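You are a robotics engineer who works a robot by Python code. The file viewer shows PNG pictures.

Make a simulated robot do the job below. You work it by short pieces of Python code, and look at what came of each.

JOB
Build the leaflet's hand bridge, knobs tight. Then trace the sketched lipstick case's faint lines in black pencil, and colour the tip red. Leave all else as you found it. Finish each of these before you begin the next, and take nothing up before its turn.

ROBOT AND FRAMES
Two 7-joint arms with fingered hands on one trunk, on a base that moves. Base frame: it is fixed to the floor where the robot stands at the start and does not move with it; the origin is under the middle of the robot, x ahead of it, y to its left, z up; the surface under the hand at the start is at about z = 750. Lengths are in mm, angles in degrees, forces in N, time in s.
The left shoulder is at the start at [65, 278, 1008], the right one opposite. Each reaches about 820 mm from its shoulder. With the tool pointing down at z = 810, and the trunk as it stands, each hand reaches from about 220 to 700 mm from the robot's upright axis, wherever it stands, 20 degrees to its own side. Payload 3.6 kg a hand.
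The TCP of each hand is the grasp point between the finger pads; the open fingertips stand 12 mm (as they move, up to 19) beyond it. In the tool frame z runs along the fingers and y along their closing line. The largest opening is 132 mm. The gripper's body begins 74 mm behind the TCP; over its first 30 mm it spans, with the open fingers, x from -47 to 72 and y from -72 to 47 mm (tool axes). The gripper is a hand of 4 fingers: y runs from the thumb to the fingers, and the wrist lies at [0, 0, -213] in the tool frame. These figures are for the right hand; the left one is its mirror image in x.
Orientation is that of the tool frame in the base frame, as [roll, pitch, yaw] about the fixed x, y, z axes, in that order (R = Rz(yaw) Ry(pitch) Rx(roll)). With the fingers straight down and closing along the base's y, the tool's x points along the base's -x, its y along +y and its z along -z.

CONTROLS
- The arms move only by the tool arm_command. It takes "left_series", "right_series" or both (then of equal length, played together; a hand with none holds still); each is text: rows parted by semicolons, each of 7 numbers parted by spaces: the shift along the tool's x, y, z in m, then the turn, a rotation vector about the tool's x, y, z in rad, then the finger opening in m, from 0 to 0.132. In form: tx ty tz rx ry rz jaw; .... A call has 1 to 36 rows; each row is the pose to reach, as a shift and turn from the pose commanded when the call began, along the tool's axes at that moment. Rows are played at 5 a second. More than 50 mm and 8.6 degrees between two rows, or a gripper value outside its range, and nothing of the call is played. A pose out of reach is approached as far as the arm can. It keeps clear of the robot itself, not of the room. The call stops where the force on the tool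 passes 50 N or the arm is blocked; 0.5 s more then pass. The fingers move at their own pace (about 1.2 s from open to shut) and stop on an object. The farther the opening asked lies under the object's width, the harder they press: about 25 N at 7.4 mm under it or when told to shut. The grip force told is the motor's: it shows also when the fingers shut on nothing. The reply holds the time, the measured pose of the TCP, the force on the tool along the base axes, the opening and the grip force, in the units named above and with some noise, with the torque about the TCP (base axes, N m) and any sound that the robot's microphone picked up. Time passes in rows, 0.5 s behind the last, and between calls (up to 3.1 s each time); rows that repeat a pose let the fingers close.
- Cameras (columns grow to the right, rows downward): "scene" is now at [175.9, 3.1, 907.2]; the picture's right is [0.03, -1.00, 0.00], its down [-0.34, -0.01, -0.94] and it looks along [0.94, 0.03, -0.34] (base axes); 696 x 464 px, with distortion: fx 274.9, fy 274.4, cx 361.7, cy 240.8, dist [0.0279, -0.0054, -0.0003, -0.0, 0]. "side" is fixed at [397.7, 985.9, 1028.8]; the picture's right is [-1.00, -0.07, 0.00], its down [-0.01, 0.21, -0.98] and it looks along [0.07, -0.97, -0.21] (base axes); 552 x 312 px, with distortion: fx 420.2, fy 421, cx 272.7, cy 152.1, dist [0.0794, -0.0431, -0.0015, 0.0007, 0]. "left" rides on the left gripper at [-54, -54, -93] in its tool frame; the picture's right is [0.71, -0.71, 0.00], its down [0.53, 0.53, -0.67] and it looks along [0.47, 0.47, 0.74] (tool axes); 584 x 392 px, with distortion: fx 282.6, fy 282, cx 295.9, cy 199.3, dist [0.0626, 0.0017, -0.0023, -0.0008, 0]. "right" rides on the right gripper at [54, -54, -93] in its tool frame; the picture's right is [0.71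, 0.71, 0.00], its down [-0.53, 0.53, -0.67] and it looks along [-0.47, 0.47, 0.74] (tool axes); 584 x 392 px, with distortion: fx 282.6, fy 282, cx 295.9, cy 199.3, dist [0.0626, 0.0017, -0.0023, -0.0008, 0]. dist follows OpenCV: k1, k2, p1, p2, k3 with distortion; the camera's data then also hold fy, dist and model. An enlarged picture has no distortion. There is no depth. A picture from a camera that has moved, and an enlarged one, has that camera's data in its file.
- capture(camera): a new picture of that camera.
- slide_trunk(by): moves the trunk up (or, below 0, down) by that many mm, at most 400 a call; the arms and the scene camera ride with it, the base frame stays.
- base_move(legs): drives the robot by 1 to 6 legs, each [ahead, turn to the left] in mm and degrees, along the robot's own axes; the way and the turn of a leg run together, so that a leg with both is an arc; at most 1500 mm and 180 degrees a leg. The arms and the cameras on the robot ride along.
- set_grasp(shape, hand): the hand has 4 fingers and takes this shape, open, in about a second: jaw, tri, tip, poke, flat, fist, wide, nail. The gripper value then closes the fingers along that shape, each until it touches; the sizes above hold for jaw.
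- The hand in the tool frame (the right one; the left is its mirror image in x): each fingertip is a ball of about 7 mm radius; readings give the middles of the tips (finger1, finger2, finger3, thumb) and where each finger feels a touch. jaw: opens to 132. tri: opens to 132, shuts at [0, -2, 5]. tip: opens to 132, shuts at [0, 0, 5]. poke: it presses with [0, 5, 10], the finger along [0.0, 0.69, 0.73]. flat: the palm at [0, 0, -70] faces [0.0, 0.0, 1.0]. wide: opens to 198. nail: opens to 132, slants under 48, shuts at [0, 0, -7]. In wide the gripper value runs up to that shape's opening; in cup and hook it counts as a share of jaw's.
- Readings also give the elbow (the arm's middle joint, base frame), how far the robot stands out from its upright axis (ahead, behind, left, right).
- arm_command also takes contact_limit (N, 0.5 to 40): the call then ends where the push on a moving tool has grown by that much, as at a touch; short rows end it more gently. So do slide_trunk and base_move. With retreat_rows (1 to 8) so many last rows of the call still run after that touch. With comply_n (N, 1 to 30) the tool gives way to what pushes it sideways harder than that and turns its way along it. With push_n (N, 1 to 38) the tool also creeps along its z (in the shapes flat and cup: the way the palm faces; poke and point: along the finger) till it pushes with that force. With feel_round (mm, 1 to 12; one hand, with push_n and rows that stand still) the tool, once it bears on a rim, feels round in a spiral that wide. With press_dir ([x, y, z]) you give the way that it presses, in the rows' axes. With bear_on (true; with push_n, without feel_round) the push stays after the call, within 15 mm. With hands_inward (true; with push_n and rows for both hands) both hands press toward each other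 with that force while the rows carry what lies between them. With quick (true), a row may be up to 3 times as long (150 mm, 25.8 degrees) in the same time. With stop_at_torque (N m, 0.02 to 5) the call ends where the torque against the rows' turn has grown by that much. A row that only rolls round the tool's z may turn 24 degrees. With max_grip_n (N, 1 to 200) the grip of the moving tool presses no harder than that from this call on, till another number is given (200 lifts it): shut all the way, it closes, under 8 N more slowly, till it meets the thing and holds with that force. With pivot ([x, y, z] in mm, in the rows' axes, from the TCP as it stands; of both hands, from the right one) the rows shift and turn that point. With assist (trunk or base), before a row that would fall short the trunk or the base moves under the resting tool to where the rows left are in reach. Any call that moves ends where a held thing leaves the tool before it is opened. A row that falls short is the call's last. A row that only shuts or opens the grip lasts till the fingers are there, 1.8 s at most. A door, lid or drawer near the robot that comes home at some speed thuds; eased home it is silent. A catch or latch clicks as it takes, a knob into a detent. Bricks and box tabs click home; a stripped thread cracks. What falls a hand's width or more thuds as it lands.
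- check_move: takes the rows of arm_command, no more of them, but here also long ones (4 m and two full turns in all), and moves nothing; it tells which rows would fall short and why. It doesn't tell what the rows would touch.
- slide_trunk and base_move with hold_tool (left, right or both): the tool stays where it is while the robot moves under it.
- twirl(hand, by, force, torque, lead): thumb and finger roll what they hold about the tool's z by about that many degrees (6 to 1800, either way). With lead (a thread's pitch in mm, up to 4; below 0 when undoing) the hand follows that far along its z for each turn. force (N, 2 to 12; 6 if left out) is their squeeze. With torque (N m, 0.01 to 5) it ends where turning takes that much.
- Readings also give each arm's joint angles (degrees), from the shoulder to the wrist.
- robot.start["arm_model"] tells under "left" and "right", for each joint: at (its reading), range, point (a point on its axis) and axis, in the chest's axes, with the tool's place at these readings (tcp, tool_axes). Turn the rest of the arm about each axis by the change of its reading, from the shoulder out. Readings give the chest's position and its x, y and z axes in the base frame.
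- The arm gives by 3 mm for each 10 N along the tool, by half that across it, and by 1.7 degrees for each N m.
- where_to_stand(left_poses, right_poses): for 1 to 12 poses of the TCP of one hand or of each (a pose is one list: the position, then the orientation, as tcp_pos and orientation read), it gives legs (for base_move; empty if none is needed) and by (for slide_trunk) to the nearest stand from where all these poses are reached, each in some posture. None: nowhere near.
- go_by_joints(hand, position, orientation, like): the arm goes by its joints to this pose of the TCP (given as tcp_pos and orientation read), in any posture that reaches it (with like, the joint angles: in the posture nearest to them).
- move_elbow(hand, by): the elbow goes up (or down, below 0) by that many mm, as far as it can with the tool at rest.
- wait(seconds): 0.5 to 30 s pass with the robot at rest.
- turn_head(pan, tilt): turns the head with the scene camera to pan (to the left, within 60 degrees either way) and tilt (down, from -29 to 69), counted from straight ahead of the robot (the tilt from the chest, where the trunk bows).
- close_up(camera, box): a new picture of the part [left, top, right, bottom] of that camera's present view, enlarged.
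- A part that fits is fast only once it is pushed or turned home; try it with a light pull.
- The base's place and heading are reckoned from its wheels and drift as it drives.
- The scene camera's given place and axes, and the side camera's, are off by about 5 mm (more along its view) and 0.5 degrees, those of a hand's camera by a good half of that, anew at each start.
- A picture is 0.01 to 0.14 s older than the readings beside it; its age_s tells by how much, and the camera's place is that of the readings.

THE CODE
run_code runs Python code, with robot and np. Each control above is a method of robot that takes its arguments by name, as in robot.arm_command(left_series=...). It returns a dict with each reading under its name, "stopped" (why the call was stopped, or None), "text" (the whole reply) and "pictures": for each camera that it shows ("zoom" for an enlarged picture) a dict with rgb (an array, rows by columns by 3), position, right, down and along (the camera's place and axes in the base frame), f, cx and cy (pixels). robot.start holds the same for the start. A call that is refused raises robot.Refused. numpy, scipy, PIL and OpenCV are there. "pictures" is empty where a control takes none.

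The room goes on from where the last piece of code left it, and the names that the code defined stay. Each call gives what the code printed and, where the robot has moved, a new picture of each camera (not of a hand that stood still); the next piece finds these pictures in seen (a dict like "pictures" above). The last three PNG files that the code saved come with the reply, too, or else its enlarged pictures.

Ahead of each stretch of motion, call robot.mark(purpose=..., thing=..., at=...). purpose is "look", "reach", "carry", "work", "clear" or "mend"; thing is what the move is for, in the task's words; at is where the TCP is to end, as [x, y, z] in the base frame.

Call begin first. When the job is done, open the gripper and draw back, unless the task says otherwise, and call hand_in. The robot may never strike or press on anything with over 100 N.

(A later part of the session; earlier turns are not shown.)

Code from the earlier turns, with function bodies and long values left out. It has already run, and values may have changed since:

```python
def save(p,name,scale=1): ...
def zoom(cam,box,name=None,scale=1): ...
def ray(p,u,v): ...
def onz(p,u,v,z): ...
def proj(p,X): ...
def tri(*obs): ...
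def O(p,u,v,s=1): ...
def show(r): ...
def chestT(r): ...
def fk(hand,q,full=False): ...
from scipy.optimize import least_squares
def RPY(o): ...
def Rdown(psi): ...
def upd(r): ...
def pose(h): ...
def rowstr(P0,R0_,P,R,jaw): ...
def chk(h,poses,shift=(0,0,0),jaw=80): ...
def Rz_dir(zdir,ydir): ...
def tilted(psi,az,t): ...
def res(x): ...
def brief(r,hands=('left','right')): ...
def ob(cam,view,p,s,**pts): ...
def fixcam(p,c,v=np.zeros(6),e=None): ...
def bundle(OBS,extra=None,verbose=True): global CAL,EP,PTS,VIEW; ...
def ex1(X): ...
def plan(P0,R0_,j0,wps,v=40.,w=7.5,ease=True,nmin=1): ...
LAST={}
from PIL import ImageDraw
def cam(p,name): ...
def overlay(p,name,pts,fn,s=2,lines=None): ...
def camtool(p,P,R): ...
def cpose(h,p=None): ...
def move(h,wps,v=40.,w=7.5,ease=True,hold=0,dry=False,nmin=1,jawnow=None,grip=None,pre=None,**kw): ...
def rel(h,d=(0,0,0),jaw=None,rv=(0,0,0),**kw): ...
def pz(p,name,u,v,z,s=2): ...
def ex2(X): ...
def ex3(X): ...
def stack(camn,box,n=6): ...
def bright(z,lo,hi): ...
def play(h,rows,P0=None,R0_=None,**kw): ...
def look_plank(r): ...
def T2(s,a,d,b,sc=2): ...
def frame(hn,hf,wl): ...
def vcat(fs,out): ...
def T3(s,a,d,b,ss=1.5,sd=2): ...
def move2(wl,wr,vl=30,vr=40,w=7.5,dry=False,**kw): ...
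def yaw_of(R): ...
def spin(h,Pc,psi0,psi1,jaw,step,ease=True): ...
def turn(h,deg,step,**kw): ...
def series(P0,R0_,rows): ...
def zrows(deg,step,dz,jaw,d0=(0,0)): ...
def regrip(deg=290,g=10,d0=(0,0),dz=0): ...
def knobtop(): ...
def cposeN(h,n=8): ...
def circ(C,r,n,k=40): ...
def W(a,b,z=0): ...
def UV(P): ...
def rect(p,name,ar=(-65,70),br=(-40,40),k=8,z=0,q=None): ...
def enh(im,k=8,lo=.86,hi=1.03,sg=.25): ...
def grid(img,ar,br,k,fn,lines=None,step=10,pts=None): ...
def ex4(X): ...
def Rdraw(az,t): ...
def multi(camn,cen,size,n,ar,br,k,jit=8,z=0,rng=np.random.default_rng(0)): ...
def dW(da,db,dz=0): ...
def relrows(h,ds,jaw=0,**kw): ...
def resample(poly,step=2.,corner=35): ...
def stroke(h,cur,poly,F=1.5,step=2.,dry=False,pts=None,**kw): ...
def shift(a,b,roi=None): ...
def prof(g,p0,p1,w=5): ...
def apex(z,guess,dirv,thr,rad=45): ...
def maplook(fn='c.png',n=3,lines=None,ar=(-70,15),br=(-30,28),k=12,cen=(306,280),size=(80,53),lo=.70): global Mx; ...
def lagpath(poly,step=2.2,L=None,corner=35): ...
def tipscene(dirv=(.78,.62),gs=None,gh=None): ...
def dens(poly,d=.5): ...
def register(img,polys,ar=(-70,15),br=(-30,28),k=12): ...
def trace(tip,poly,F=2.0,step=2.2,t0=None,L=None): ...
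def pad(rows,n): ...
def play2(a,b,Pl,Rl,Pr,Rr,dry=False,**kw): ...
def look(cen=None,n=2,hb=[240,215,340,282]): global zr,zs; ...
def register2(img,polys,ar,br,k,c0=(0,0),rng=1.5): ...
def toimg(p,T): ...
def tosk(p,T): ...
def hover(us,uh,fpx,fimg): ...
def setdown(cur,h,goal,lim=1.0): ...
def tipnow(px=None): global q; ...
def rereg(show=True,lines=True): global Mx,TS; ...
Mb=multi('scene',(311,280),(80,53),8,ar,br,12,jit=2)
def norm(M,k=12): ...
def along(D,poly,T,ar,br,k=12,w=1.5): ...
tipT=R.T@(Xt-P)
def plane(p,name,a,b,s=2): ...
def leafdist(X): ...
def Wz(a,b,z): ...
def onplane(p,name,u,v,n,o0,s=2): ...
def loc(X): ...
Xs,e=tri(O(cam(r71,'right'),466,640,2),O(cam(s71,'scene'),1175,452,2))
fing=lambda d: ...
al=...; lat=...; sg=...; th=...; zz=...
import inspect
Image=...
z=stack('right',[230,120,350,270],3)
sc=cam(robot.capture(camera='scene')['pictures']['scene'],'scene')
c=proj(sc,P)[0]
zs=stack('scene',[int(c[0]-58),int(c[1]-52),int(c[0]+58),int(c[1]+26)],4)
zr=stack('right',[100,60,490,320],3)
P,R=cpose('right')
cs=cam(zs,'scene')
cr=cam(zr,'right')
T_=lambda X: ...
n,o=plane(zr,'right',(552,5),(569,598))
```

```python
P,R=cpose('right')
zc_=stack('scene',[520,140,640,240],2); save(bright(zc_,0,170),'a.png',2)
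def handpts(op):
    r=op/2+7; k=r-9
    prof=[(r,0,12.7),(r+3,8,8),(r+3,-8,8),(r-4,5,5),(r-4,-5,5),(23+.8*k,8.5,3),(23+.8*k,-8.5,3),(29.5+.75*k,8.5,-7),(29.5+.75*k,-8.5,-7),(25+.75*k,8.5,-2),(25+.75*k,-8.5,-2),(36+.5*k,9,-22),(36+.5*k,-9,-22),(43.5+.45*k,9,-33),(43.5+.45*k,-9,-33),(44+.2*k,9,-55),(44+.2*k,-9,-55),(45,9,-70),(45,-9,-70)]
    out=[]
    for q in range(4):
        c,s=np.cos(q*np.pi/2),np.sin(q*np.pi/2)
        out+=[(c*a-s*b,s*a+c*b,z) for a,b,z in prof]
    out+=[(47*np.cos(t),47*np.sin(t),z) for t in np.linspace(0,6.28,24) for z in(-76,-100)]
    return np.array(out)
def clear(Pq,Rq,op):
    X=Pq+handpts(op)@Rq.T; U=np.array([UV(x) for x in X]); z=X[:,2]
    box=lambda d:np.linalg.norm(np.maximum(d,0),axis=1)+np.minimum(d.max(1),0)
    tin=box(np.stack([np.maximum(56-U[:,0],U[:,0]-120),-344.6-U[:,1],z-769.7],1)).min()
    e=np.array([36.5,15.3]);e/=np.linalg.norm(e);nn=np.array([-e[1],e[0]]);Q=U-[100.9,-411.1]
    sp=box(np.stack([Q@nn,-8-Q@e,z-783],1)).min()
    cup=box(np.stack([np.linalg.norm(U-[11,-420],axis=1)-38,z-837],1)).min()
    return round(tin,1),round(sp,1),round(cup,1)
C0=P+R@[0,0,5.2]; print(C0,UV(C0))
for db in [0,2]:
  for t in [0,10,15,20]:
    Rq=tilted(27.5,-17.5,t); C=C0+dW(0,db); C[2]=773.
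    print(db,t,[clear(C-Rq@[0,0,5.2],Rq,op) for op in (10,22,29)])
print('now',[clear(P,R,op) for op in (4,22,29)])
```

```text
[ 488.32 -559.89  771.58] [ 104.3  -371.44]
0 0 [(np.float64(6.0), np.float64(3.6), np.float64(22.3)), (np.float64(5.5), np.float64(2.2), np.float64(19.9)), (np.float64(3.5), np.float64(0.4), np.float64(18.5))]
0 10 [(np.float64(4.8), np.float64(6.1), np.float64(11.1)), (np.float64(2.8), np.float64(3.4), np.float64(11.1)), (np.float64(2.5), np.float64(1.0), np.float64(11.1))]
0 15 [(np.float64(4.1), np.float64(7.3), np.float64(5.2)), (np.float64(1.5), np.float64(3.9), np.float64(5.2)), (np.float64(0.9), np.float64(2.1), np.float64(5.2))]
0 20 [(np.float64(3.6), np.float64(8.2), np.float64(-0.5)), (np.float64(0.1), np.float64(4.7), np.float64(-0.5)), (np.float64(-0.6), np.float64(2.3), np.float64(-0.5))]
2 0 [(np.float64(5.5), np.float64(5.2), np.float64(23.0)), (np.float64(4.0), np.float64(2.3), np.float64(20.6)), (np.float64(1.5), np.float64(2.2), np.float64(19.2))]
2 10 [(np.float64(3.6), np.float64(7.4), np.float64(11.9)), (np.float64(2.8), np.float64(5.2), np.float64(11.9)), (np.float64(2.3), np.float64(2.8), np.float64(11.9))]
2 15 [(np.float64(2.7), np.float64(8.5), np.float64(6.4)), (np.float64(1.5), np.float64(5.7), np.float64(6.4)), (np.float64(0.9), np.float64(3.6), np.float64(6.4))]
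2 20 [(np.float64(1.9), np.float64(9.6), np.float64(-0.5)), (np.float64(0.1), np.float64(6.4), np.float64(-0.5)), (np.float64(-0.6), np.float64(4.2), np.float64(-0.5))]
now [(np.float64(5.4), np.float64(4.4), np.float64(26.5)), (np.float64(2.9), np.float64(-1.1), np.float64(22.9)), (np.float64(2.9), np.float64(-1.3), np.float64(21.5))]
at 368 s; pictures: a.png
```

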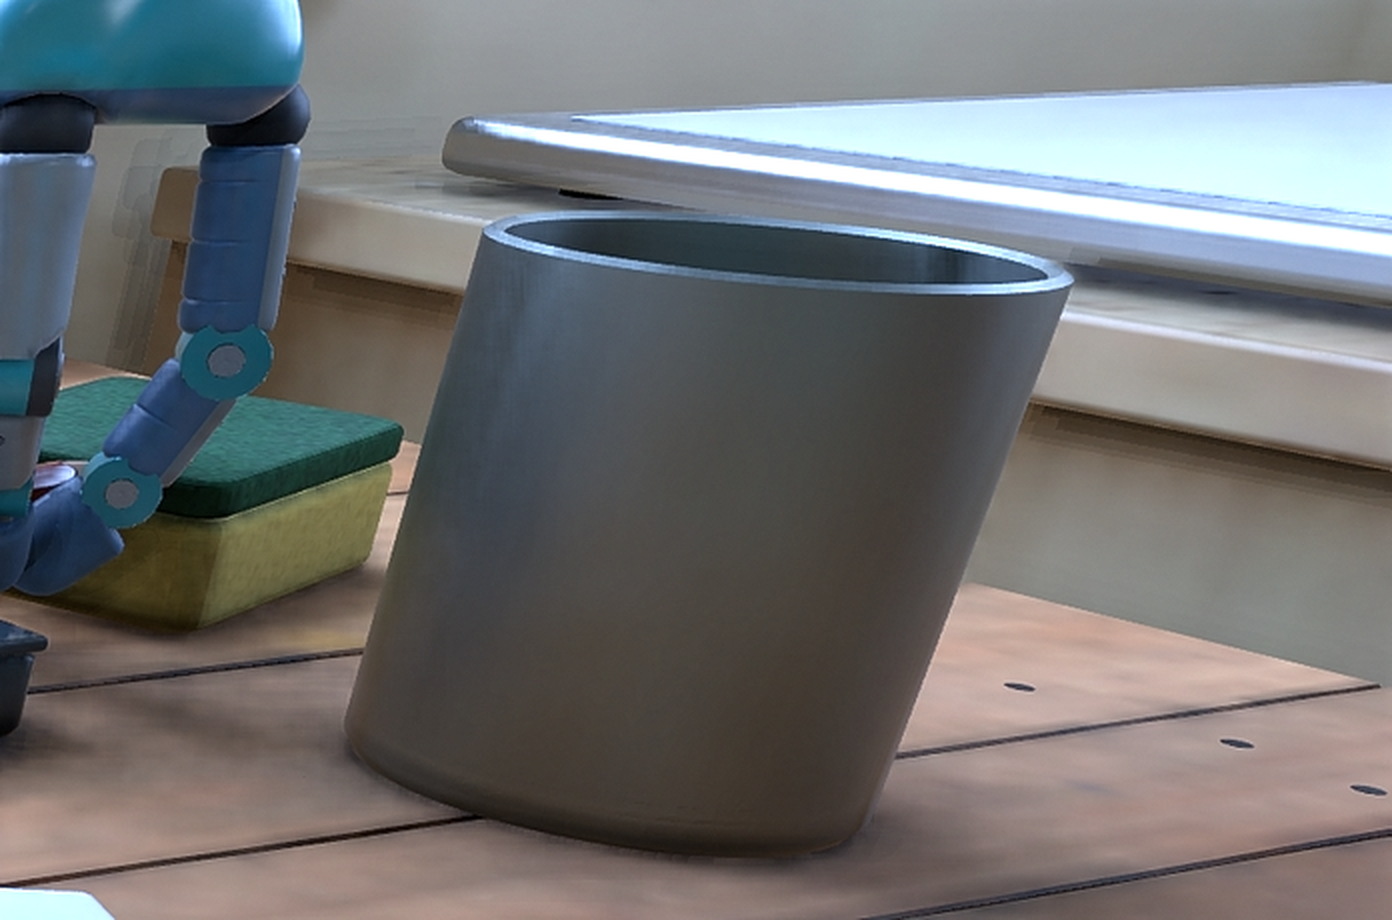

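```python
B=np.array([UV(pz(zc_,'scene',*u,751.5)) for u in [(352,752),(400,785),(480,816),(600,842),(720,854),(820,850)]])
Tn=[(348,720),(420,440),(483,235),(880,795),(975,550),(1073,285)]
cc=cam(zc_,'scene')
def f(x):
    r_=list(np.linalg.norm(B-x[:2],axis=1)-(x[2]-2))
    for u in Tn:
        a=UV(pz(zc_,'scene',*u,751.5)); o=UV(np.array(cc['position'])); d=(a-o)/np.linalg.norm(a-o)
        r_.append(3*(abs(np.cross(np.append(d,0),np.append(x[:2]-o,0))[2])-x[2]))
    return r_
s=least_squares(f,[11,-420,38]); print(s.x,np.round(s.fun,1))
for z_ in [833,837,841]:
    print(z_,[round(float(np.linalg.norm(UV(pz(zc_,'scene',*u,z_))-s.x[:2])),1) for u in [(483,232),(1074,283),(800,290),(700,211)]])
```

```text
[  10.82 -419.48   37.67] [ 0.7  0.3  0.6 -0.3 -0.9  0.1 -1.4  1.6 -0.6 -0.4  0.6 -0. ]
833 [69.8, 70.3, 18.3, 117.4]
837 [45.7, 46.0, 14.6, 81.4]
841 [38.2, 38.2, 44.3, 45.6]
at 368 s; pictures: none, as the robot has not moved
```

```python
P,R=cpose('right'); C0=P+R@[0,0,5.2]
def gp(t,db,z=773.,da=0,psi=27.7):
    Rq=tilted(psi,-17.5,t); C=C0+dW(da,db); C[2]=z; return C-Rq@[0,0,5.2],Rq
rows=[(*gp(-2,0,772.3),23),(*gp(1,0),23),(*gp(5,0.3),23),(*gp(10,1.4),23),(*gp(13,2),23)]
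robot.mark(purpose='mend',thing='red pencil',at=rows[-1][0].round().tolist())
r=play('right',rows,P,R,contact_limit=4)
P,R=cpose('right')
zs=stack('scene',[443,145,559,223],3); save(bright(zs,0,170),'a.png',2)
zr=stack('right',[100,60,490,320],3); save(bright(zr,0,200),'b.png',2)
```

```text
t=369.6 stopped=None
right pos [489.8, -560.0, 778.0] ori [170.6, -8.9, 28.6] F [-0.6, 1.5, 0.1] M [0.02, 0.03, 0.0] w 22.6 gf 0.0
  cam pose [ 488.06 -558.37  778.39] [170.67, -8.9, 28.39] | tips [[17.6, -0.3, 6.3], [-0.2, 18.0, 6.0], [-18.1, -0.6, 6.1], [0.1, -18.4, 5.0]] {}
at 370 s; pictures: scene, right, side, a.png, b.png
```

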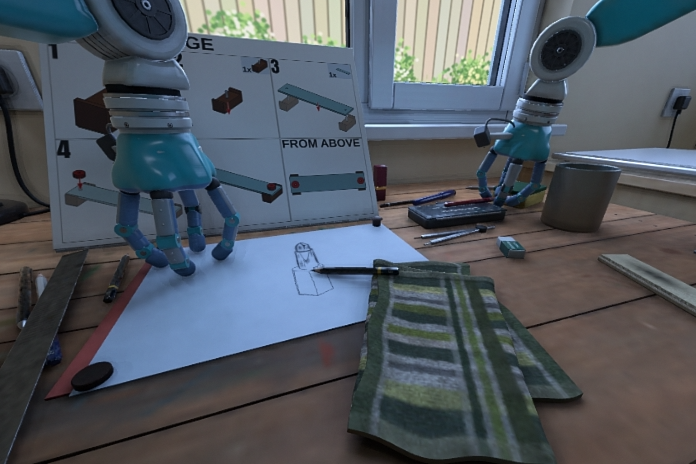

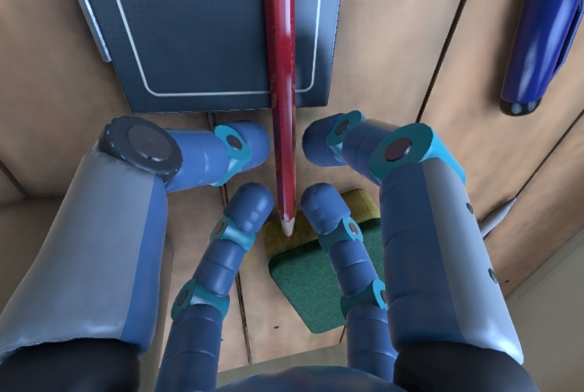

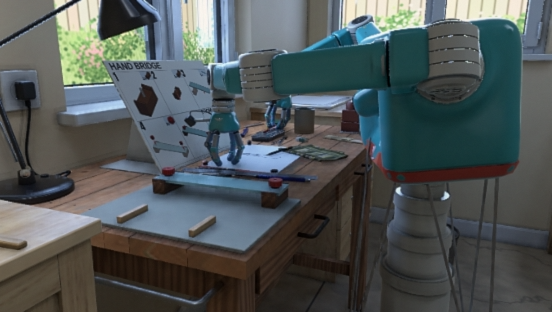

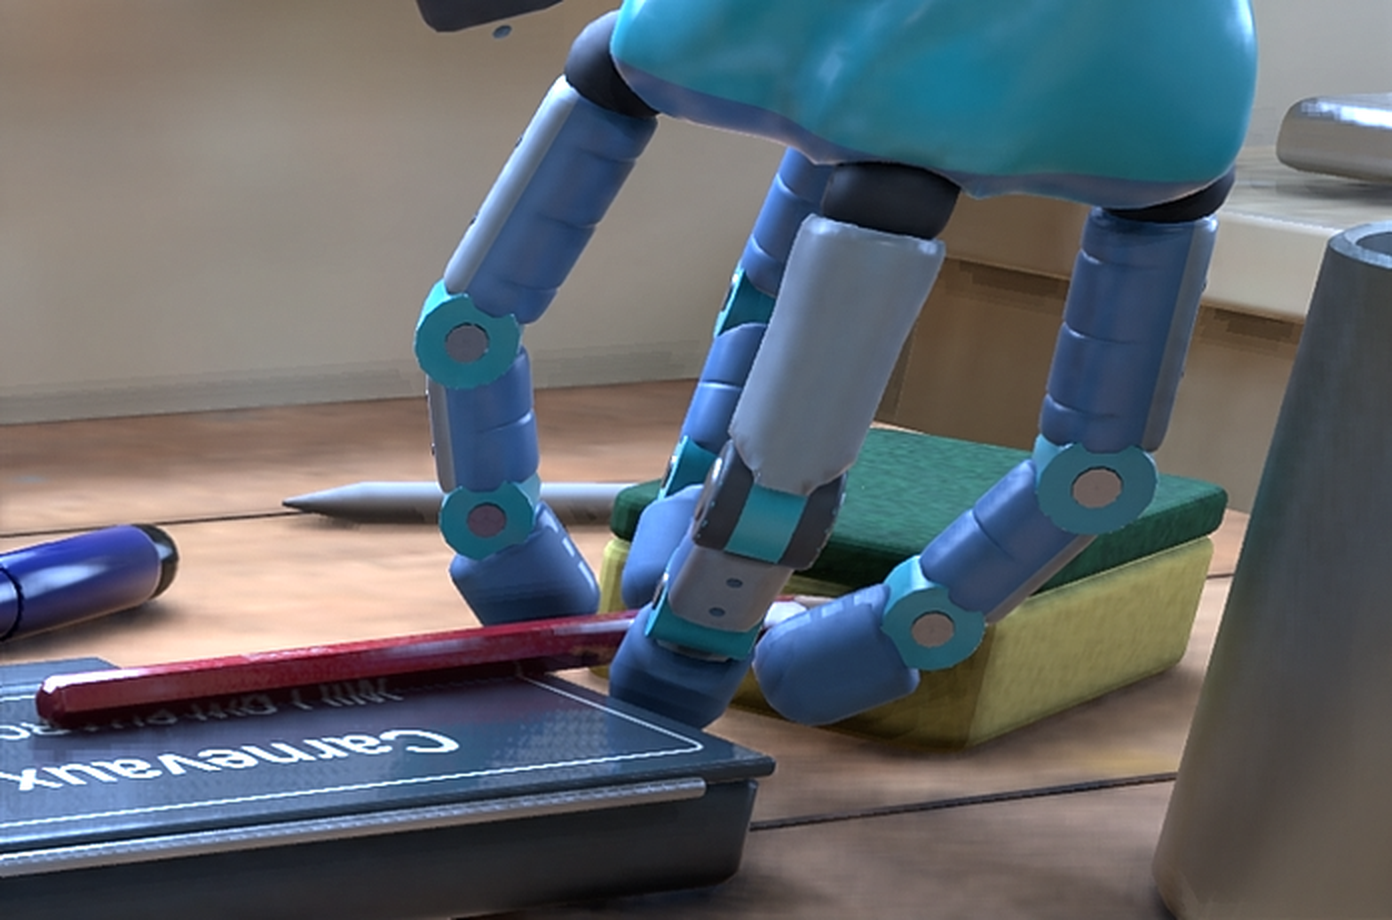

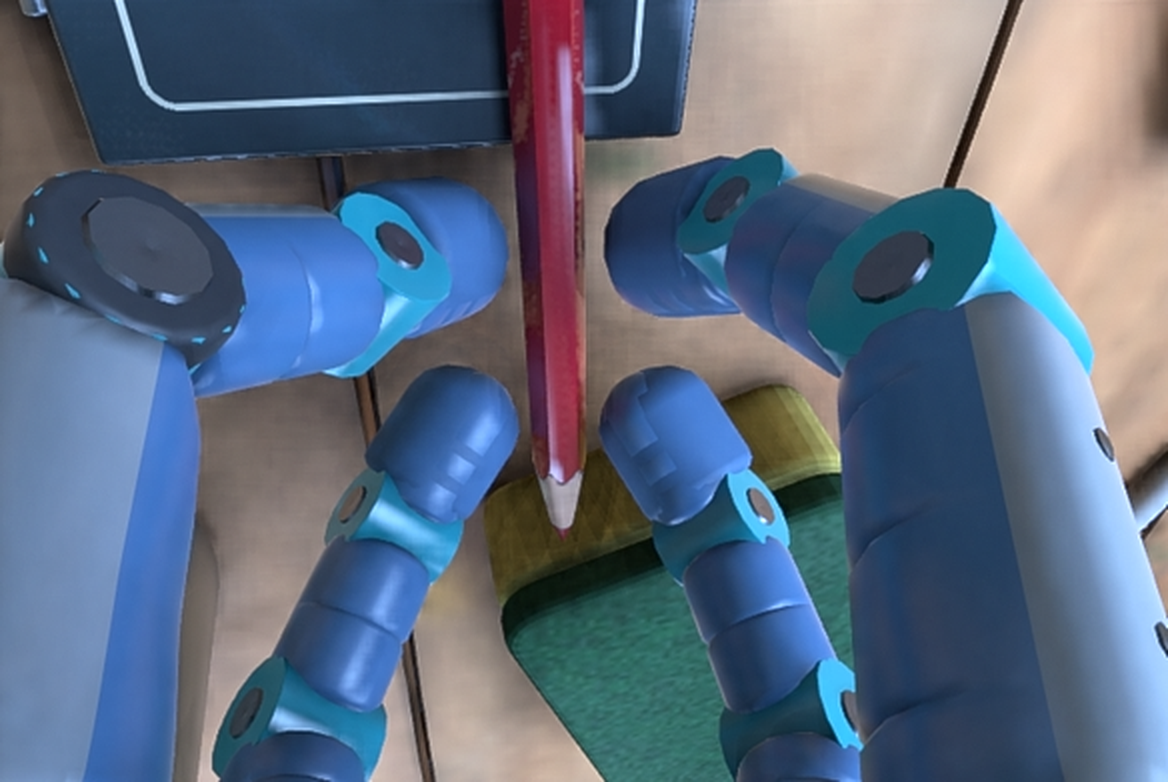

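```python
P,R=cpose('right'); cs=cam(zs,'scene'); cr=cam(zr,'right')
for nm,us,ur in [('DIP3',(932,629),(352,503)),('PIP3',(1096,487),(247,712)),('DIP1',(486,521),(727,198)),('PIP1',(466,342),(893,265))]:
    X,e=tri(O(cs,*us,2),O(cr,*ur,2)); print(nm,T_(X),e)
print(T_(onplane(zr,'right',352,503,R@np.array([0,1.,0]),P+R@np.array([0,-8.4,0]))),T_(onplane(zr,'right',727,198,R@np.array([0,1.,0]),P+R@np.array([0,-8.4,0]))))
n,o=plane(zr,'right',(544,5),(563,538))
for nm,u in [('rear',(42,701)),('m',(300,674)),('m2',(540,641)),('m3',(610,633))]:
    X=onplane(zs,'scene',*u,n,o); print(nm,UV(X).round(1),X[2].round(1),T_(X))
for z_ in (772.5,773.3,774): print(T_(pz(zr,'right',563,540,z_)),T_(pz(zr,'right',553,330,z_)))
# width of the pencil in the hand camera
for v,(u0,u1) in [(150,(515,583)),(300,(524,586))]:
    a=pz(zr,'right',u0,v,773.3);b=pz(zr,'right',u1,v,773.3);print(np.linalg.norm(a-b))
```

```text
DIP3 [-29.9  -8.9  -8.9] [1.2, 1.2]
PIP3 [-40.9  -9.3 -34.7] [0.9, 0.9]
DIP1 [32.7 -7.9 -7.9] [1.5, 1.5]
PIP1 [ 44.   -8.5 -33.9] [1.5, 1.5]
[-31.1  -8.4  -9.4] [31.5 -8.4 -9.4]
rear [  96.7 -248.5] 775.2 [ 84.3 -87.9   2.3]
m [  99.2 -293.7] 774.7 [ 52.7 -55.5   3. ]
m2 [ 101.3 -338. ] 775.5 [ 21.7 -23.8   2.5]
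m3 [ 102.1 -351.6] 775.5 [ 12.2 -14.1   2.6]
[-29.9  28.6   6. ] [-0.3 -2.1  5.7]
[-29.2  28.    5.2] [ 0.2 -2.5  4.8]
[-28.6  27.4   4.5] [ 0.6 -2.8  4.1]
7.690068308071051
8.045850640403543
at 370 s; pictures: none, as the robot has not moved
```

```python
tips=np.mean([robot.capture(camera='right')['right_fingertips'] for _ in range(1)],0) if 'right_fingertips' in robot.capture(camera='right') else np.array(LAST['r']['right_fingertips'])
print(tips)
zs2=stack('scene',[478,184,526,216],5)
def draw(p,name,fn,lo,hi):
    im=Image.fromarray(bright(p,lo,hi)['rgb'] if isinstance(bright(p,lo,hi),dict) else bright(p,lo,hi)); im=im.resize((im.width*2,im.height*2),Image.BICUBIC); d=ImageDraw.Draw(im); c=cam(p,name)
    for t in tips:
        X=P+R@t; v=X-np.array(c['position']); v/=np.linalg.norm(v); e1=np.cross(v,[0,1,.3]);e1/=np.linalg.norm(e1);e2=np.cross(v,e1)
        q=[tuple(proj(c,X+7*(np.cos(a)*e1+np.sin(a)*e2))[0]*2+.5) for a in np.linspace(0,6.29,40)]; d.line(q,fill=(255,255,0))
    for z_,col in[(5.8,(0,255,0)),(2.6,(255,255,255))]:
        q=[tuple(proj(c,P+R@np.array([s_*.7071-.9,-s_*.7071-.9,z_]))[0]*2+.5) for s_ in(-40,50)]; d.line(q,fill=col)
    im.save(fn)
draw(zs2,'scene','a.png',0,130); draw(zr,'right','b.png',0,200)
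```

```text
[[ 17.6  -0.3   6.3]
 [ -0.2  18.    6. ]
 [-18.1  -0.6   6.1]
 [  0.1 -18.4   5. ]]
at 370 s; pictures: a.png, b.png
```

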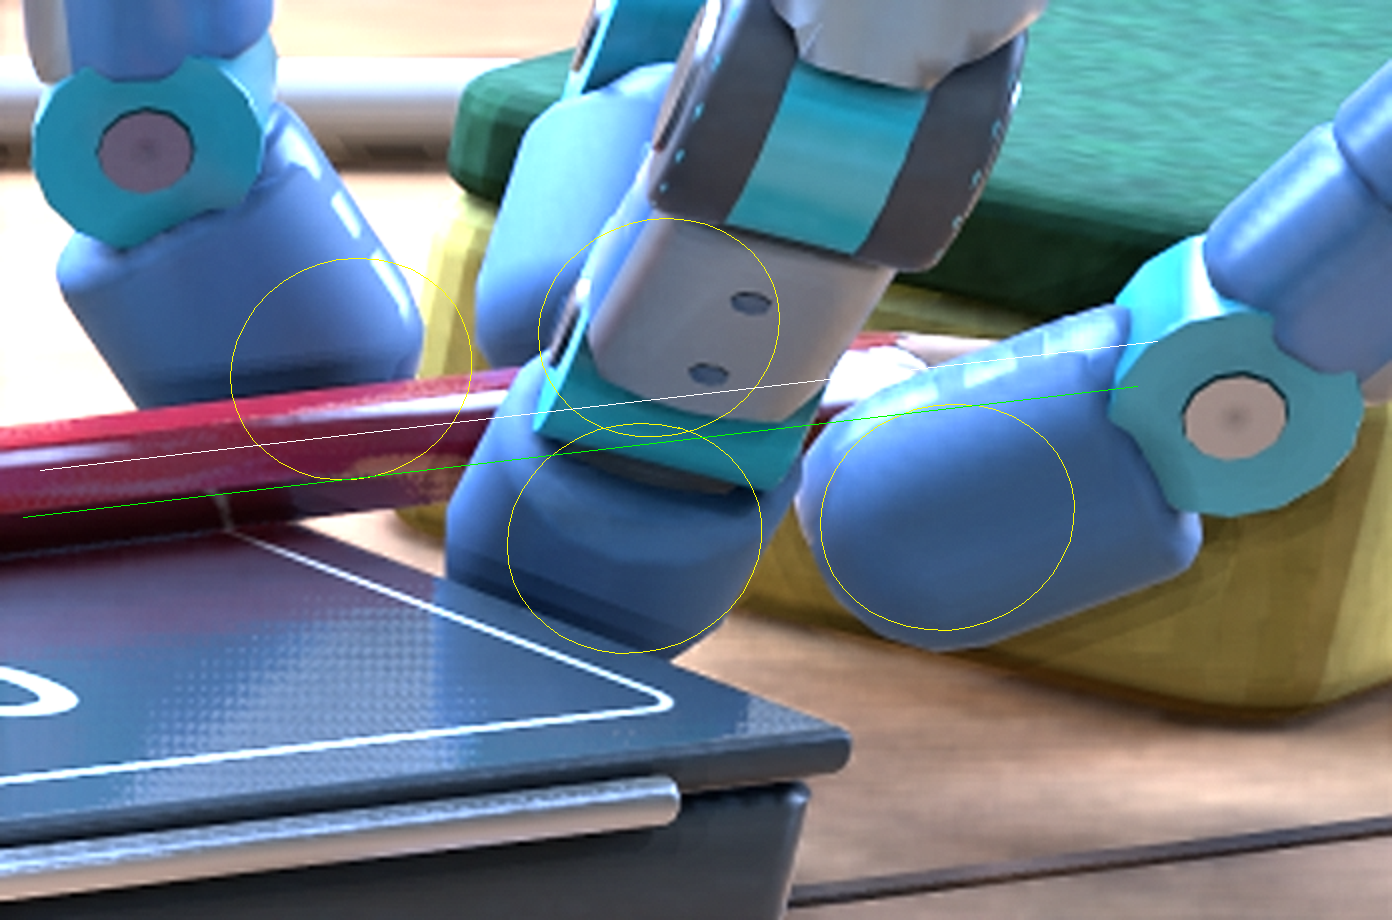

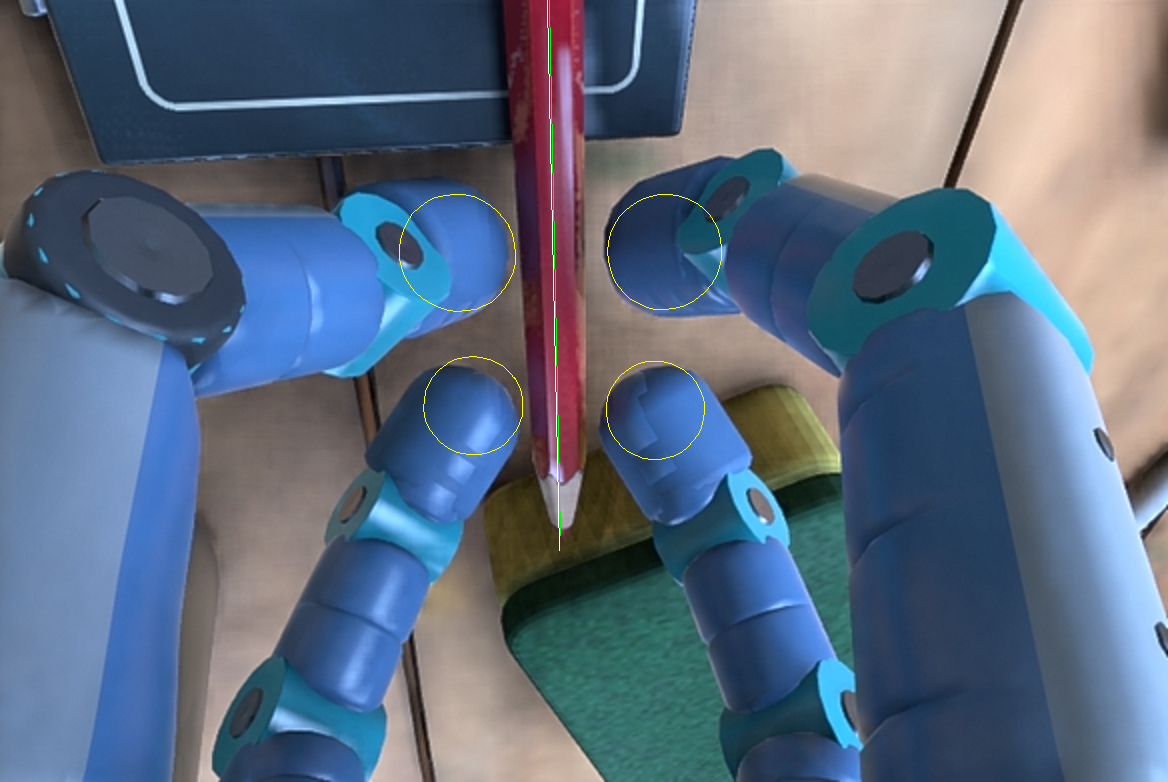

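```python
P,R=cpose('right')
robot.mark(purpose='mend',thing='red pencil',at=P.round().tolist())
r=play('right',[(P,R,0)]*2,P,R,max_grip_n=7)
print({k:v for k,v in r.items() if 'right' in k and ('touch' in k or 'finger' in k or 'grip' in k)})
zs=stack('scene',[443,145,559,223],3); save(bright(zs,0,170),'a.png',2)
zr=stack('right',[200,110,380,260],3); save(bright(zr,0,200),'b.png',2)
```

```text
t=370.7 stopped=None
right pos [489.9, -559.8, 778.2] ori [170.6, -8.9, 28.6] F [0.3, 0.5, 0.3] M [0.03, -0.02, -0.01] w 12.5 gf 7.6
  cam pose [ 488.14 -558.21  778.54] [170.71, -8.89, 28.4] | tips [[10.7, 0.3, 4.8], [0.1, 11.0, 5.0], [-11.2, 0.1, 5.4], [-0.2, -12.2, 4.0]] {'right_touch': [[8.0, -2.9, 5.2], [-3.1, 7.7, 4.9], [-8.0, 2.5, 5.3], [3.1, -8.7, 4.3]]}
{'right_gripper_width': 12.5, 'right_gripper_force': 7.6, 'right_fingertips': [[10.7, 0.3, 4.8], [0.1, 11.0, 5.0], [-11.2, 0.1, 5.4], [-0.2, -12.2, 4.0]], 'right_touch': [[8.0, -2.9, 5.2], [-3.1, 7.7, 4.9], [-8.0, 2.5, 5.3], [3.1, -8.7, 4.3]]}
at 371 s; pictures: scene, right, side, a.png, b.png
```

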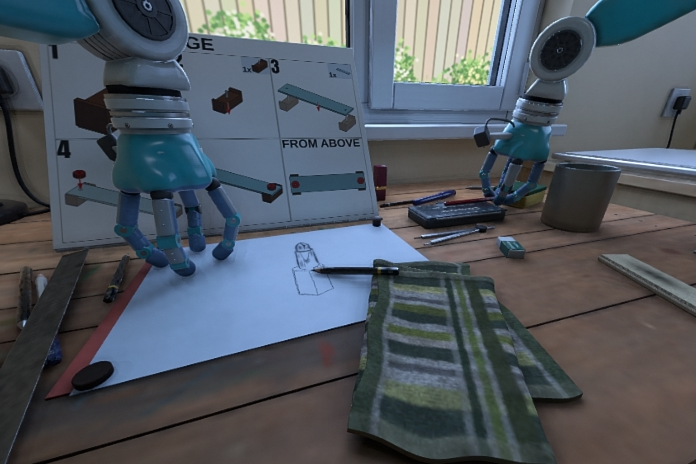

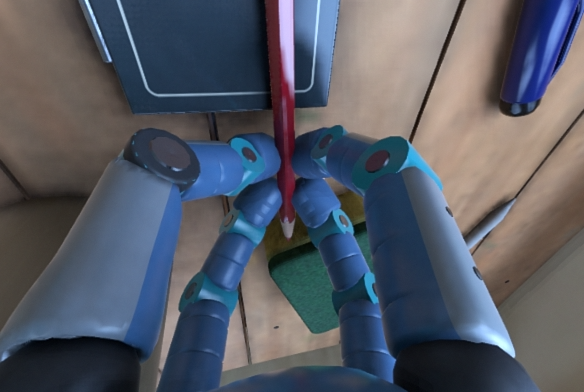

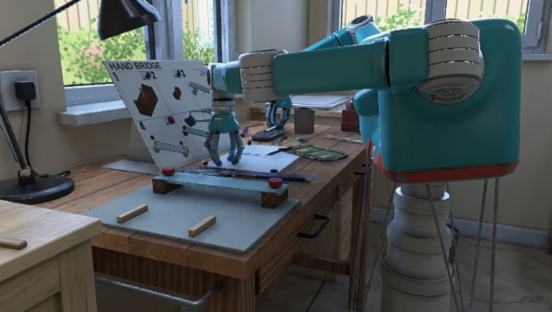

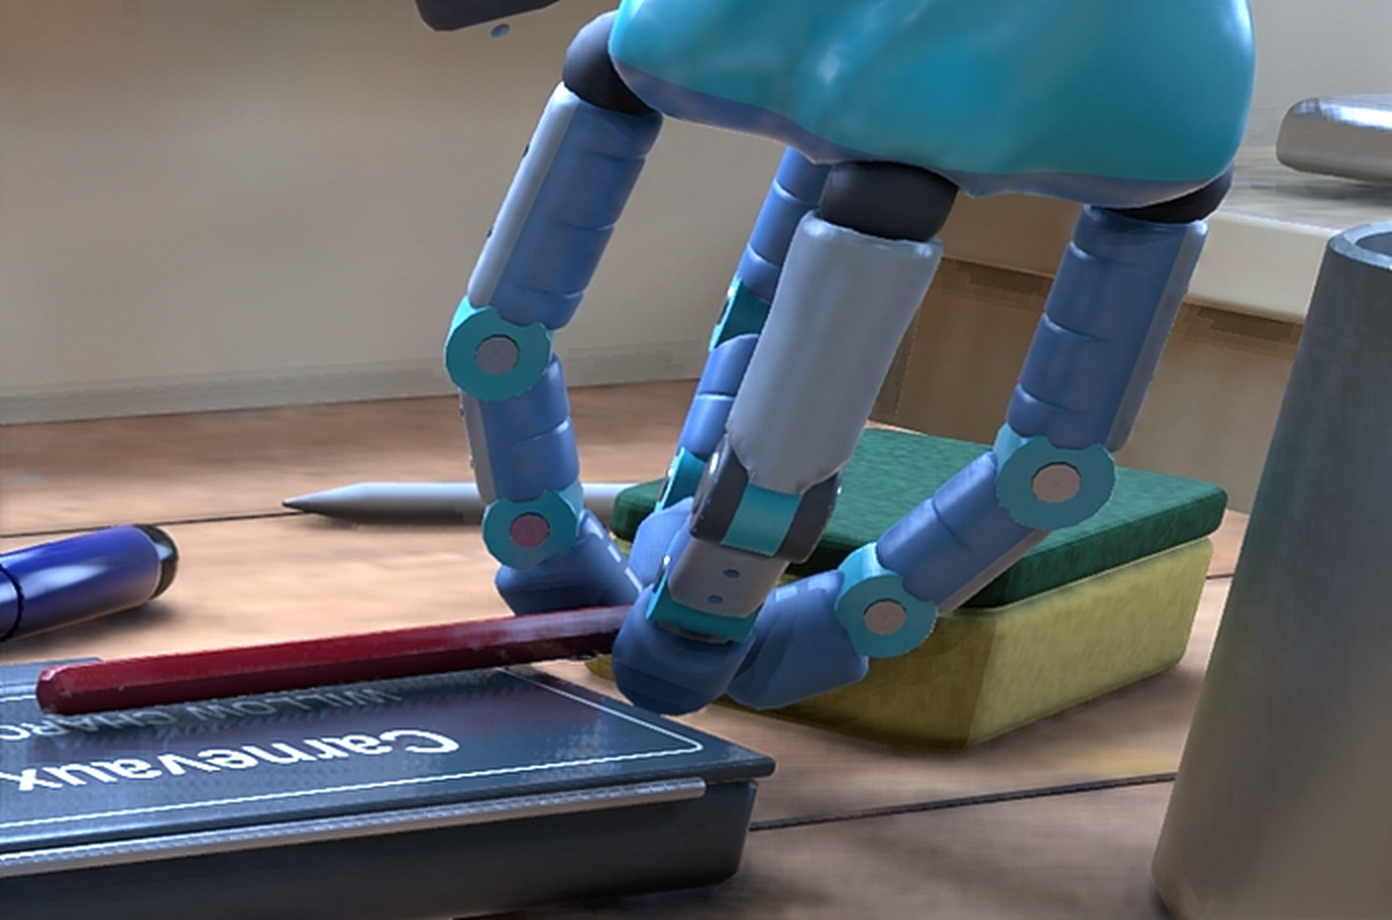

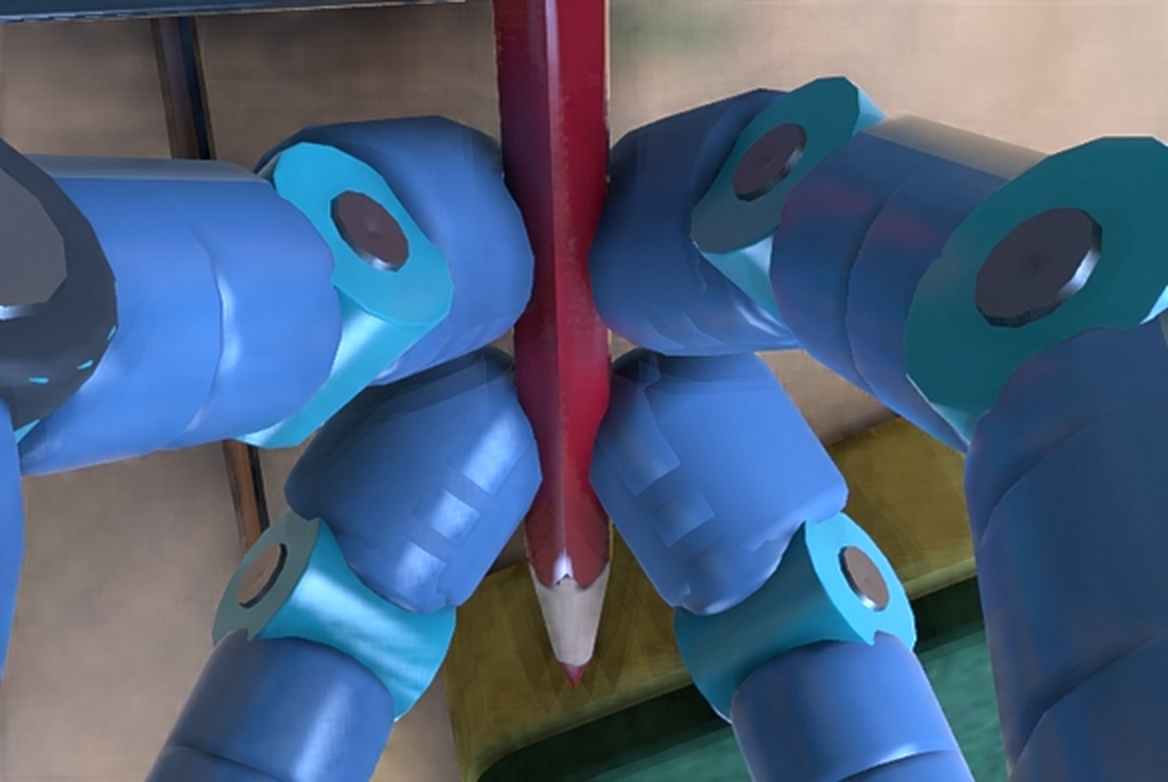

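```python
P,R=cpose('right')
robot.mark(purpose='carry',thing='red pencil',at=(P+[0,0,6]).round().tolist())
r=play('right',[(P+[0,0,1],R,0),(P+[0,0,3],R,0),(P+[0,0,6],R,0)],P,R,max_grip_n=24)
zs=stack('scene',[443,145,559,223],3); save(bright(zs,0,170),'a.png',2)
zr=stack('right',[200,110,380,260],3); save(bright(zr,0,200),'b.png',2)
```

```text
t=371.8 stopped=None
right pos [490.1, -557.1, 784.4] ori [170.6, -8.9, 28.6] F [-0.7, 0.1, 0.3] M [-0.01, -0.02, -0.02] w 13.1 gf 24.1
  cam pose [ 490.   -557.74  783.74] [170.63, -8.9, 28.55] | tips [[10.1, -0.5, 4.0], [-0.1, 10.5, 4.3], [-9.8, -0.1, 4.5], [-0.3, -9.6, 2.8]] {'right_touch': [[7.3, -2.7, 4.8], [-2.9, 8.3, 3.6], [-7.5, 1.8, 3.8], [2.2, -6.7, 2.5]]}
at 372 s; pictures: scene, right, side, a.png, b.png
```

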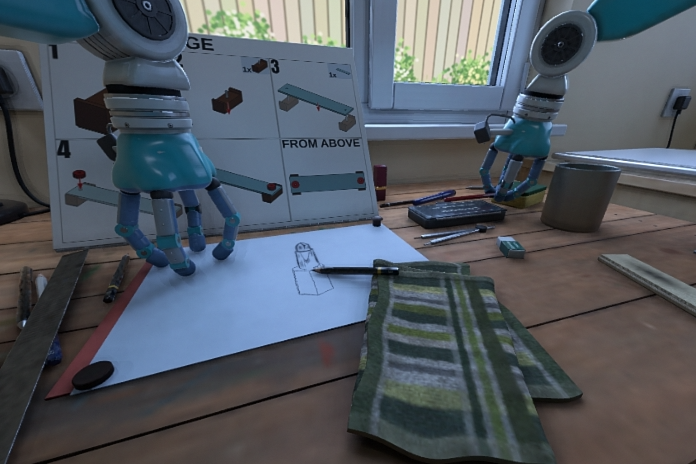

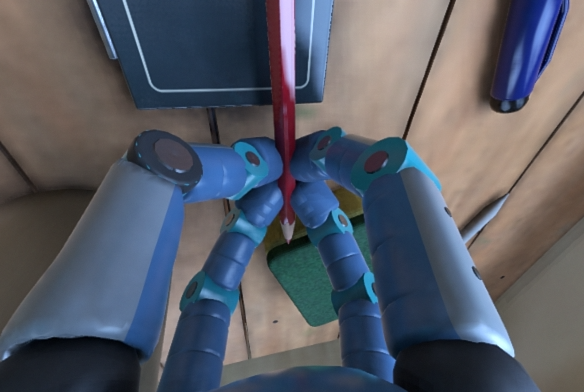

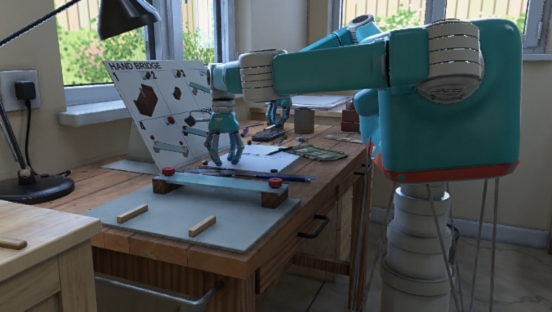

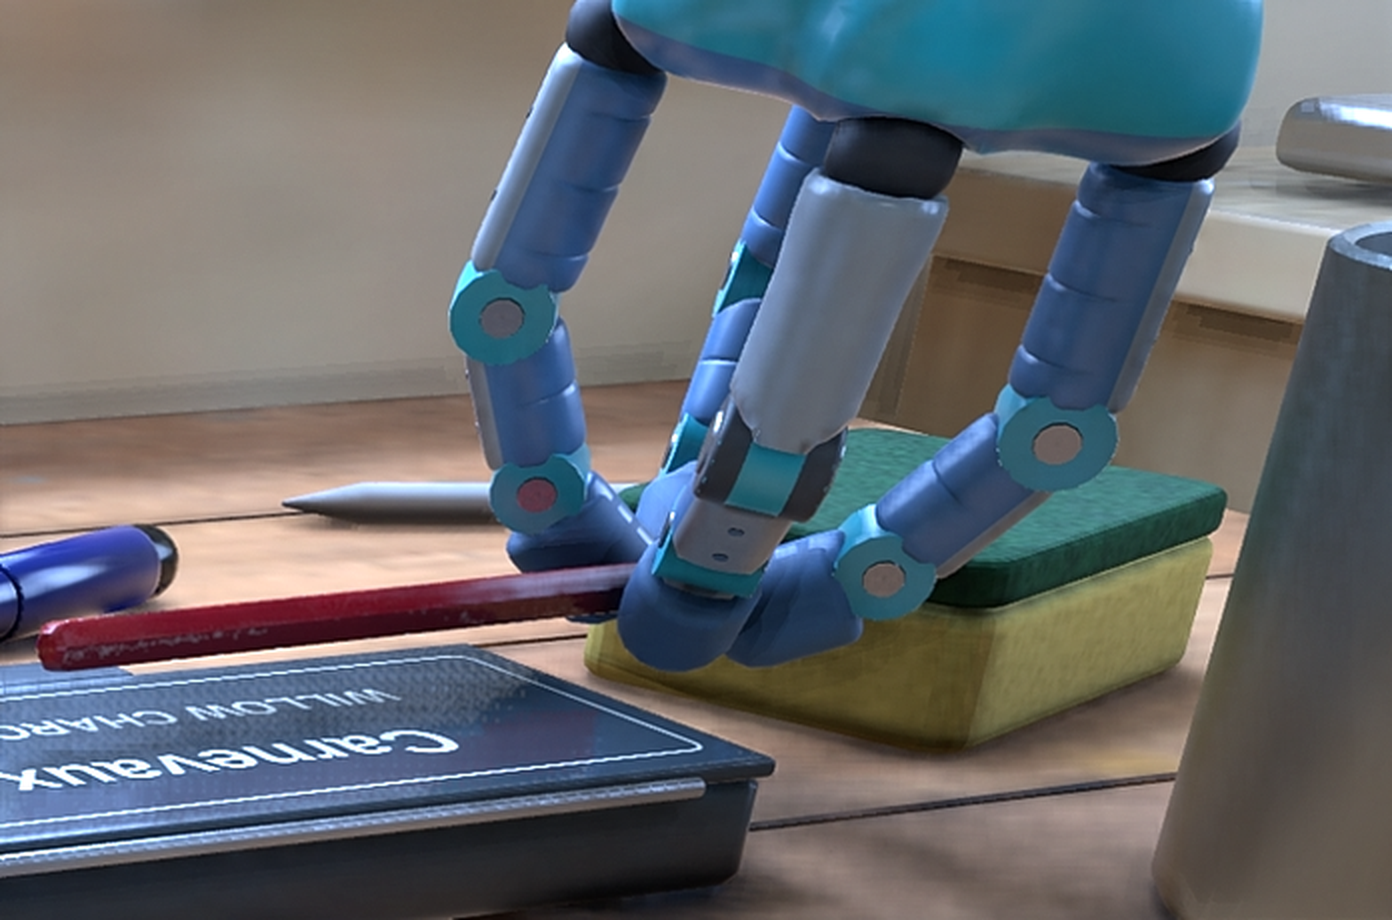

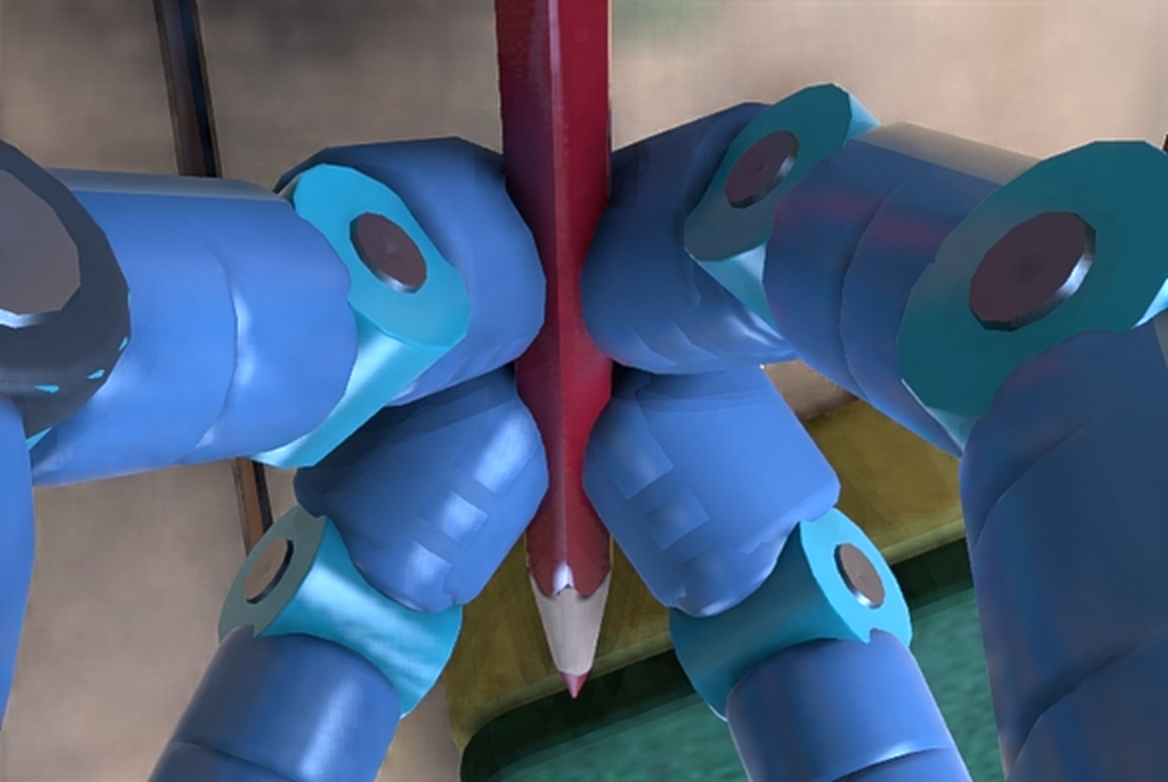

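```python
P,R=cpose('right')
tipT_black=tipT.copy(); print('black tipT',tipT_black)
n,o=plane(zr,'right',(552,5),(574,697))
pts_=[T_(onplane(zs,'scene',*u,n,o)) for u in [(42,645),(300,620),(540,593),(615,587)]]; print(pts_)
tipT=R.T@(onplane(zr,'right',574,697,R[:,2],P+R[:,2]*3.7)-P); print(tipT,np.linalg.norm(tipT[:2]))
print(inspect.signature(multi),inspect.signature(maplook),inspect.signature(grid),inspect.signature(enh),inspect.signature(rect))
ar=(20,76); br=(-32,16)
Mb=multi('scene',W(48,-8),40,8,ar,br,16)
print(Mb.shape,Mb.dtype,Mb.min(),Mb.max())
pl_=robot.capture(camera='left')['pictures']['left']; Image.fromarray(pl_['rgb']).resize((1168,784)).save('b.png')
```

```text
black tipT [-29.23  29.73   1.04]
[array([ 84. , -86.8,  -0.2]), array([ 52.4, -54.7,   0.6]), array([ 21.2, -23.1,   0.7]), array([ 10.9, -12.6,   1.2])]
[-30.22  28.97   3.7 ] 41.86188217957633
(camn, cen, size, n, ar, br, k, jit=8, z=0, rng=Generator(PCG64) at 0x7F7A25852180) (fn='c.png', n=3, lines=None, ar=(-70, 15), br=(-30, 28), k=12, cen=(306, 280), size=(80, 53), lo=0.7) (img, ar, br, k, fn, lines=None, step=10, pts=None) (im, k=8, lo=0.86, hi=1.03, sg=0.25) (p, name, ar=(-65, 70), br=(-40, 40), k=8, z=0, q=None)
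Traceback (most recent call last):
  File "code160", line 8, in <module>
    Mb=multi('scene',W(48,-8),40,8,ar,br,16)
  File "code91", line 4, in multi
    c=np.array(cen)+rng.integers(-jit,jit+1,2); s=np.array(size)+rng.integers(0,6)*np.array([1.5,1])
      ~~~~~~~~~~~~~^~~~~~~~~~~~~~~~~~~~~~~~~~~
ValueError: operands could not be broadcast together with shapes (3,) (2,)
at 372 s; pictures: none, as the robot has not moved
```

```python
sc=cam(robot.capture(camera='scene')['pictures']['scene'],'scene')
cen=proj(sc,W(30,-8))[0].round(); print(cen)
ar=(-5,76); br=(-32,16); k=14
Mb=multi('scene',cen.astype(int),(72,48),10,ar,br,k)
print(Mb.shape,Mb.dtype,Mb.min(),Mb.max())
grid(enh(Mb,k,0.55,1.03),ar,br,k,'a.png')
zq=stack('scene',[int(cen[0]-36),int(cen[1]-20),int(cen[0]+36),int(cen[1]+28)],4); save(bright(zq,40,215),'c.png',2)
pl_=robot.capture(camera='left')['pictures']['left']; Image.fromarray(pl_['rgb']).resize((1168,784)).save('b.png')
```

```text
[304. 254.]
(1134, 672, 3) float64 32.21533203125 237.102197265625
at 372 s; pictures: a.png, c.png, b.png
```

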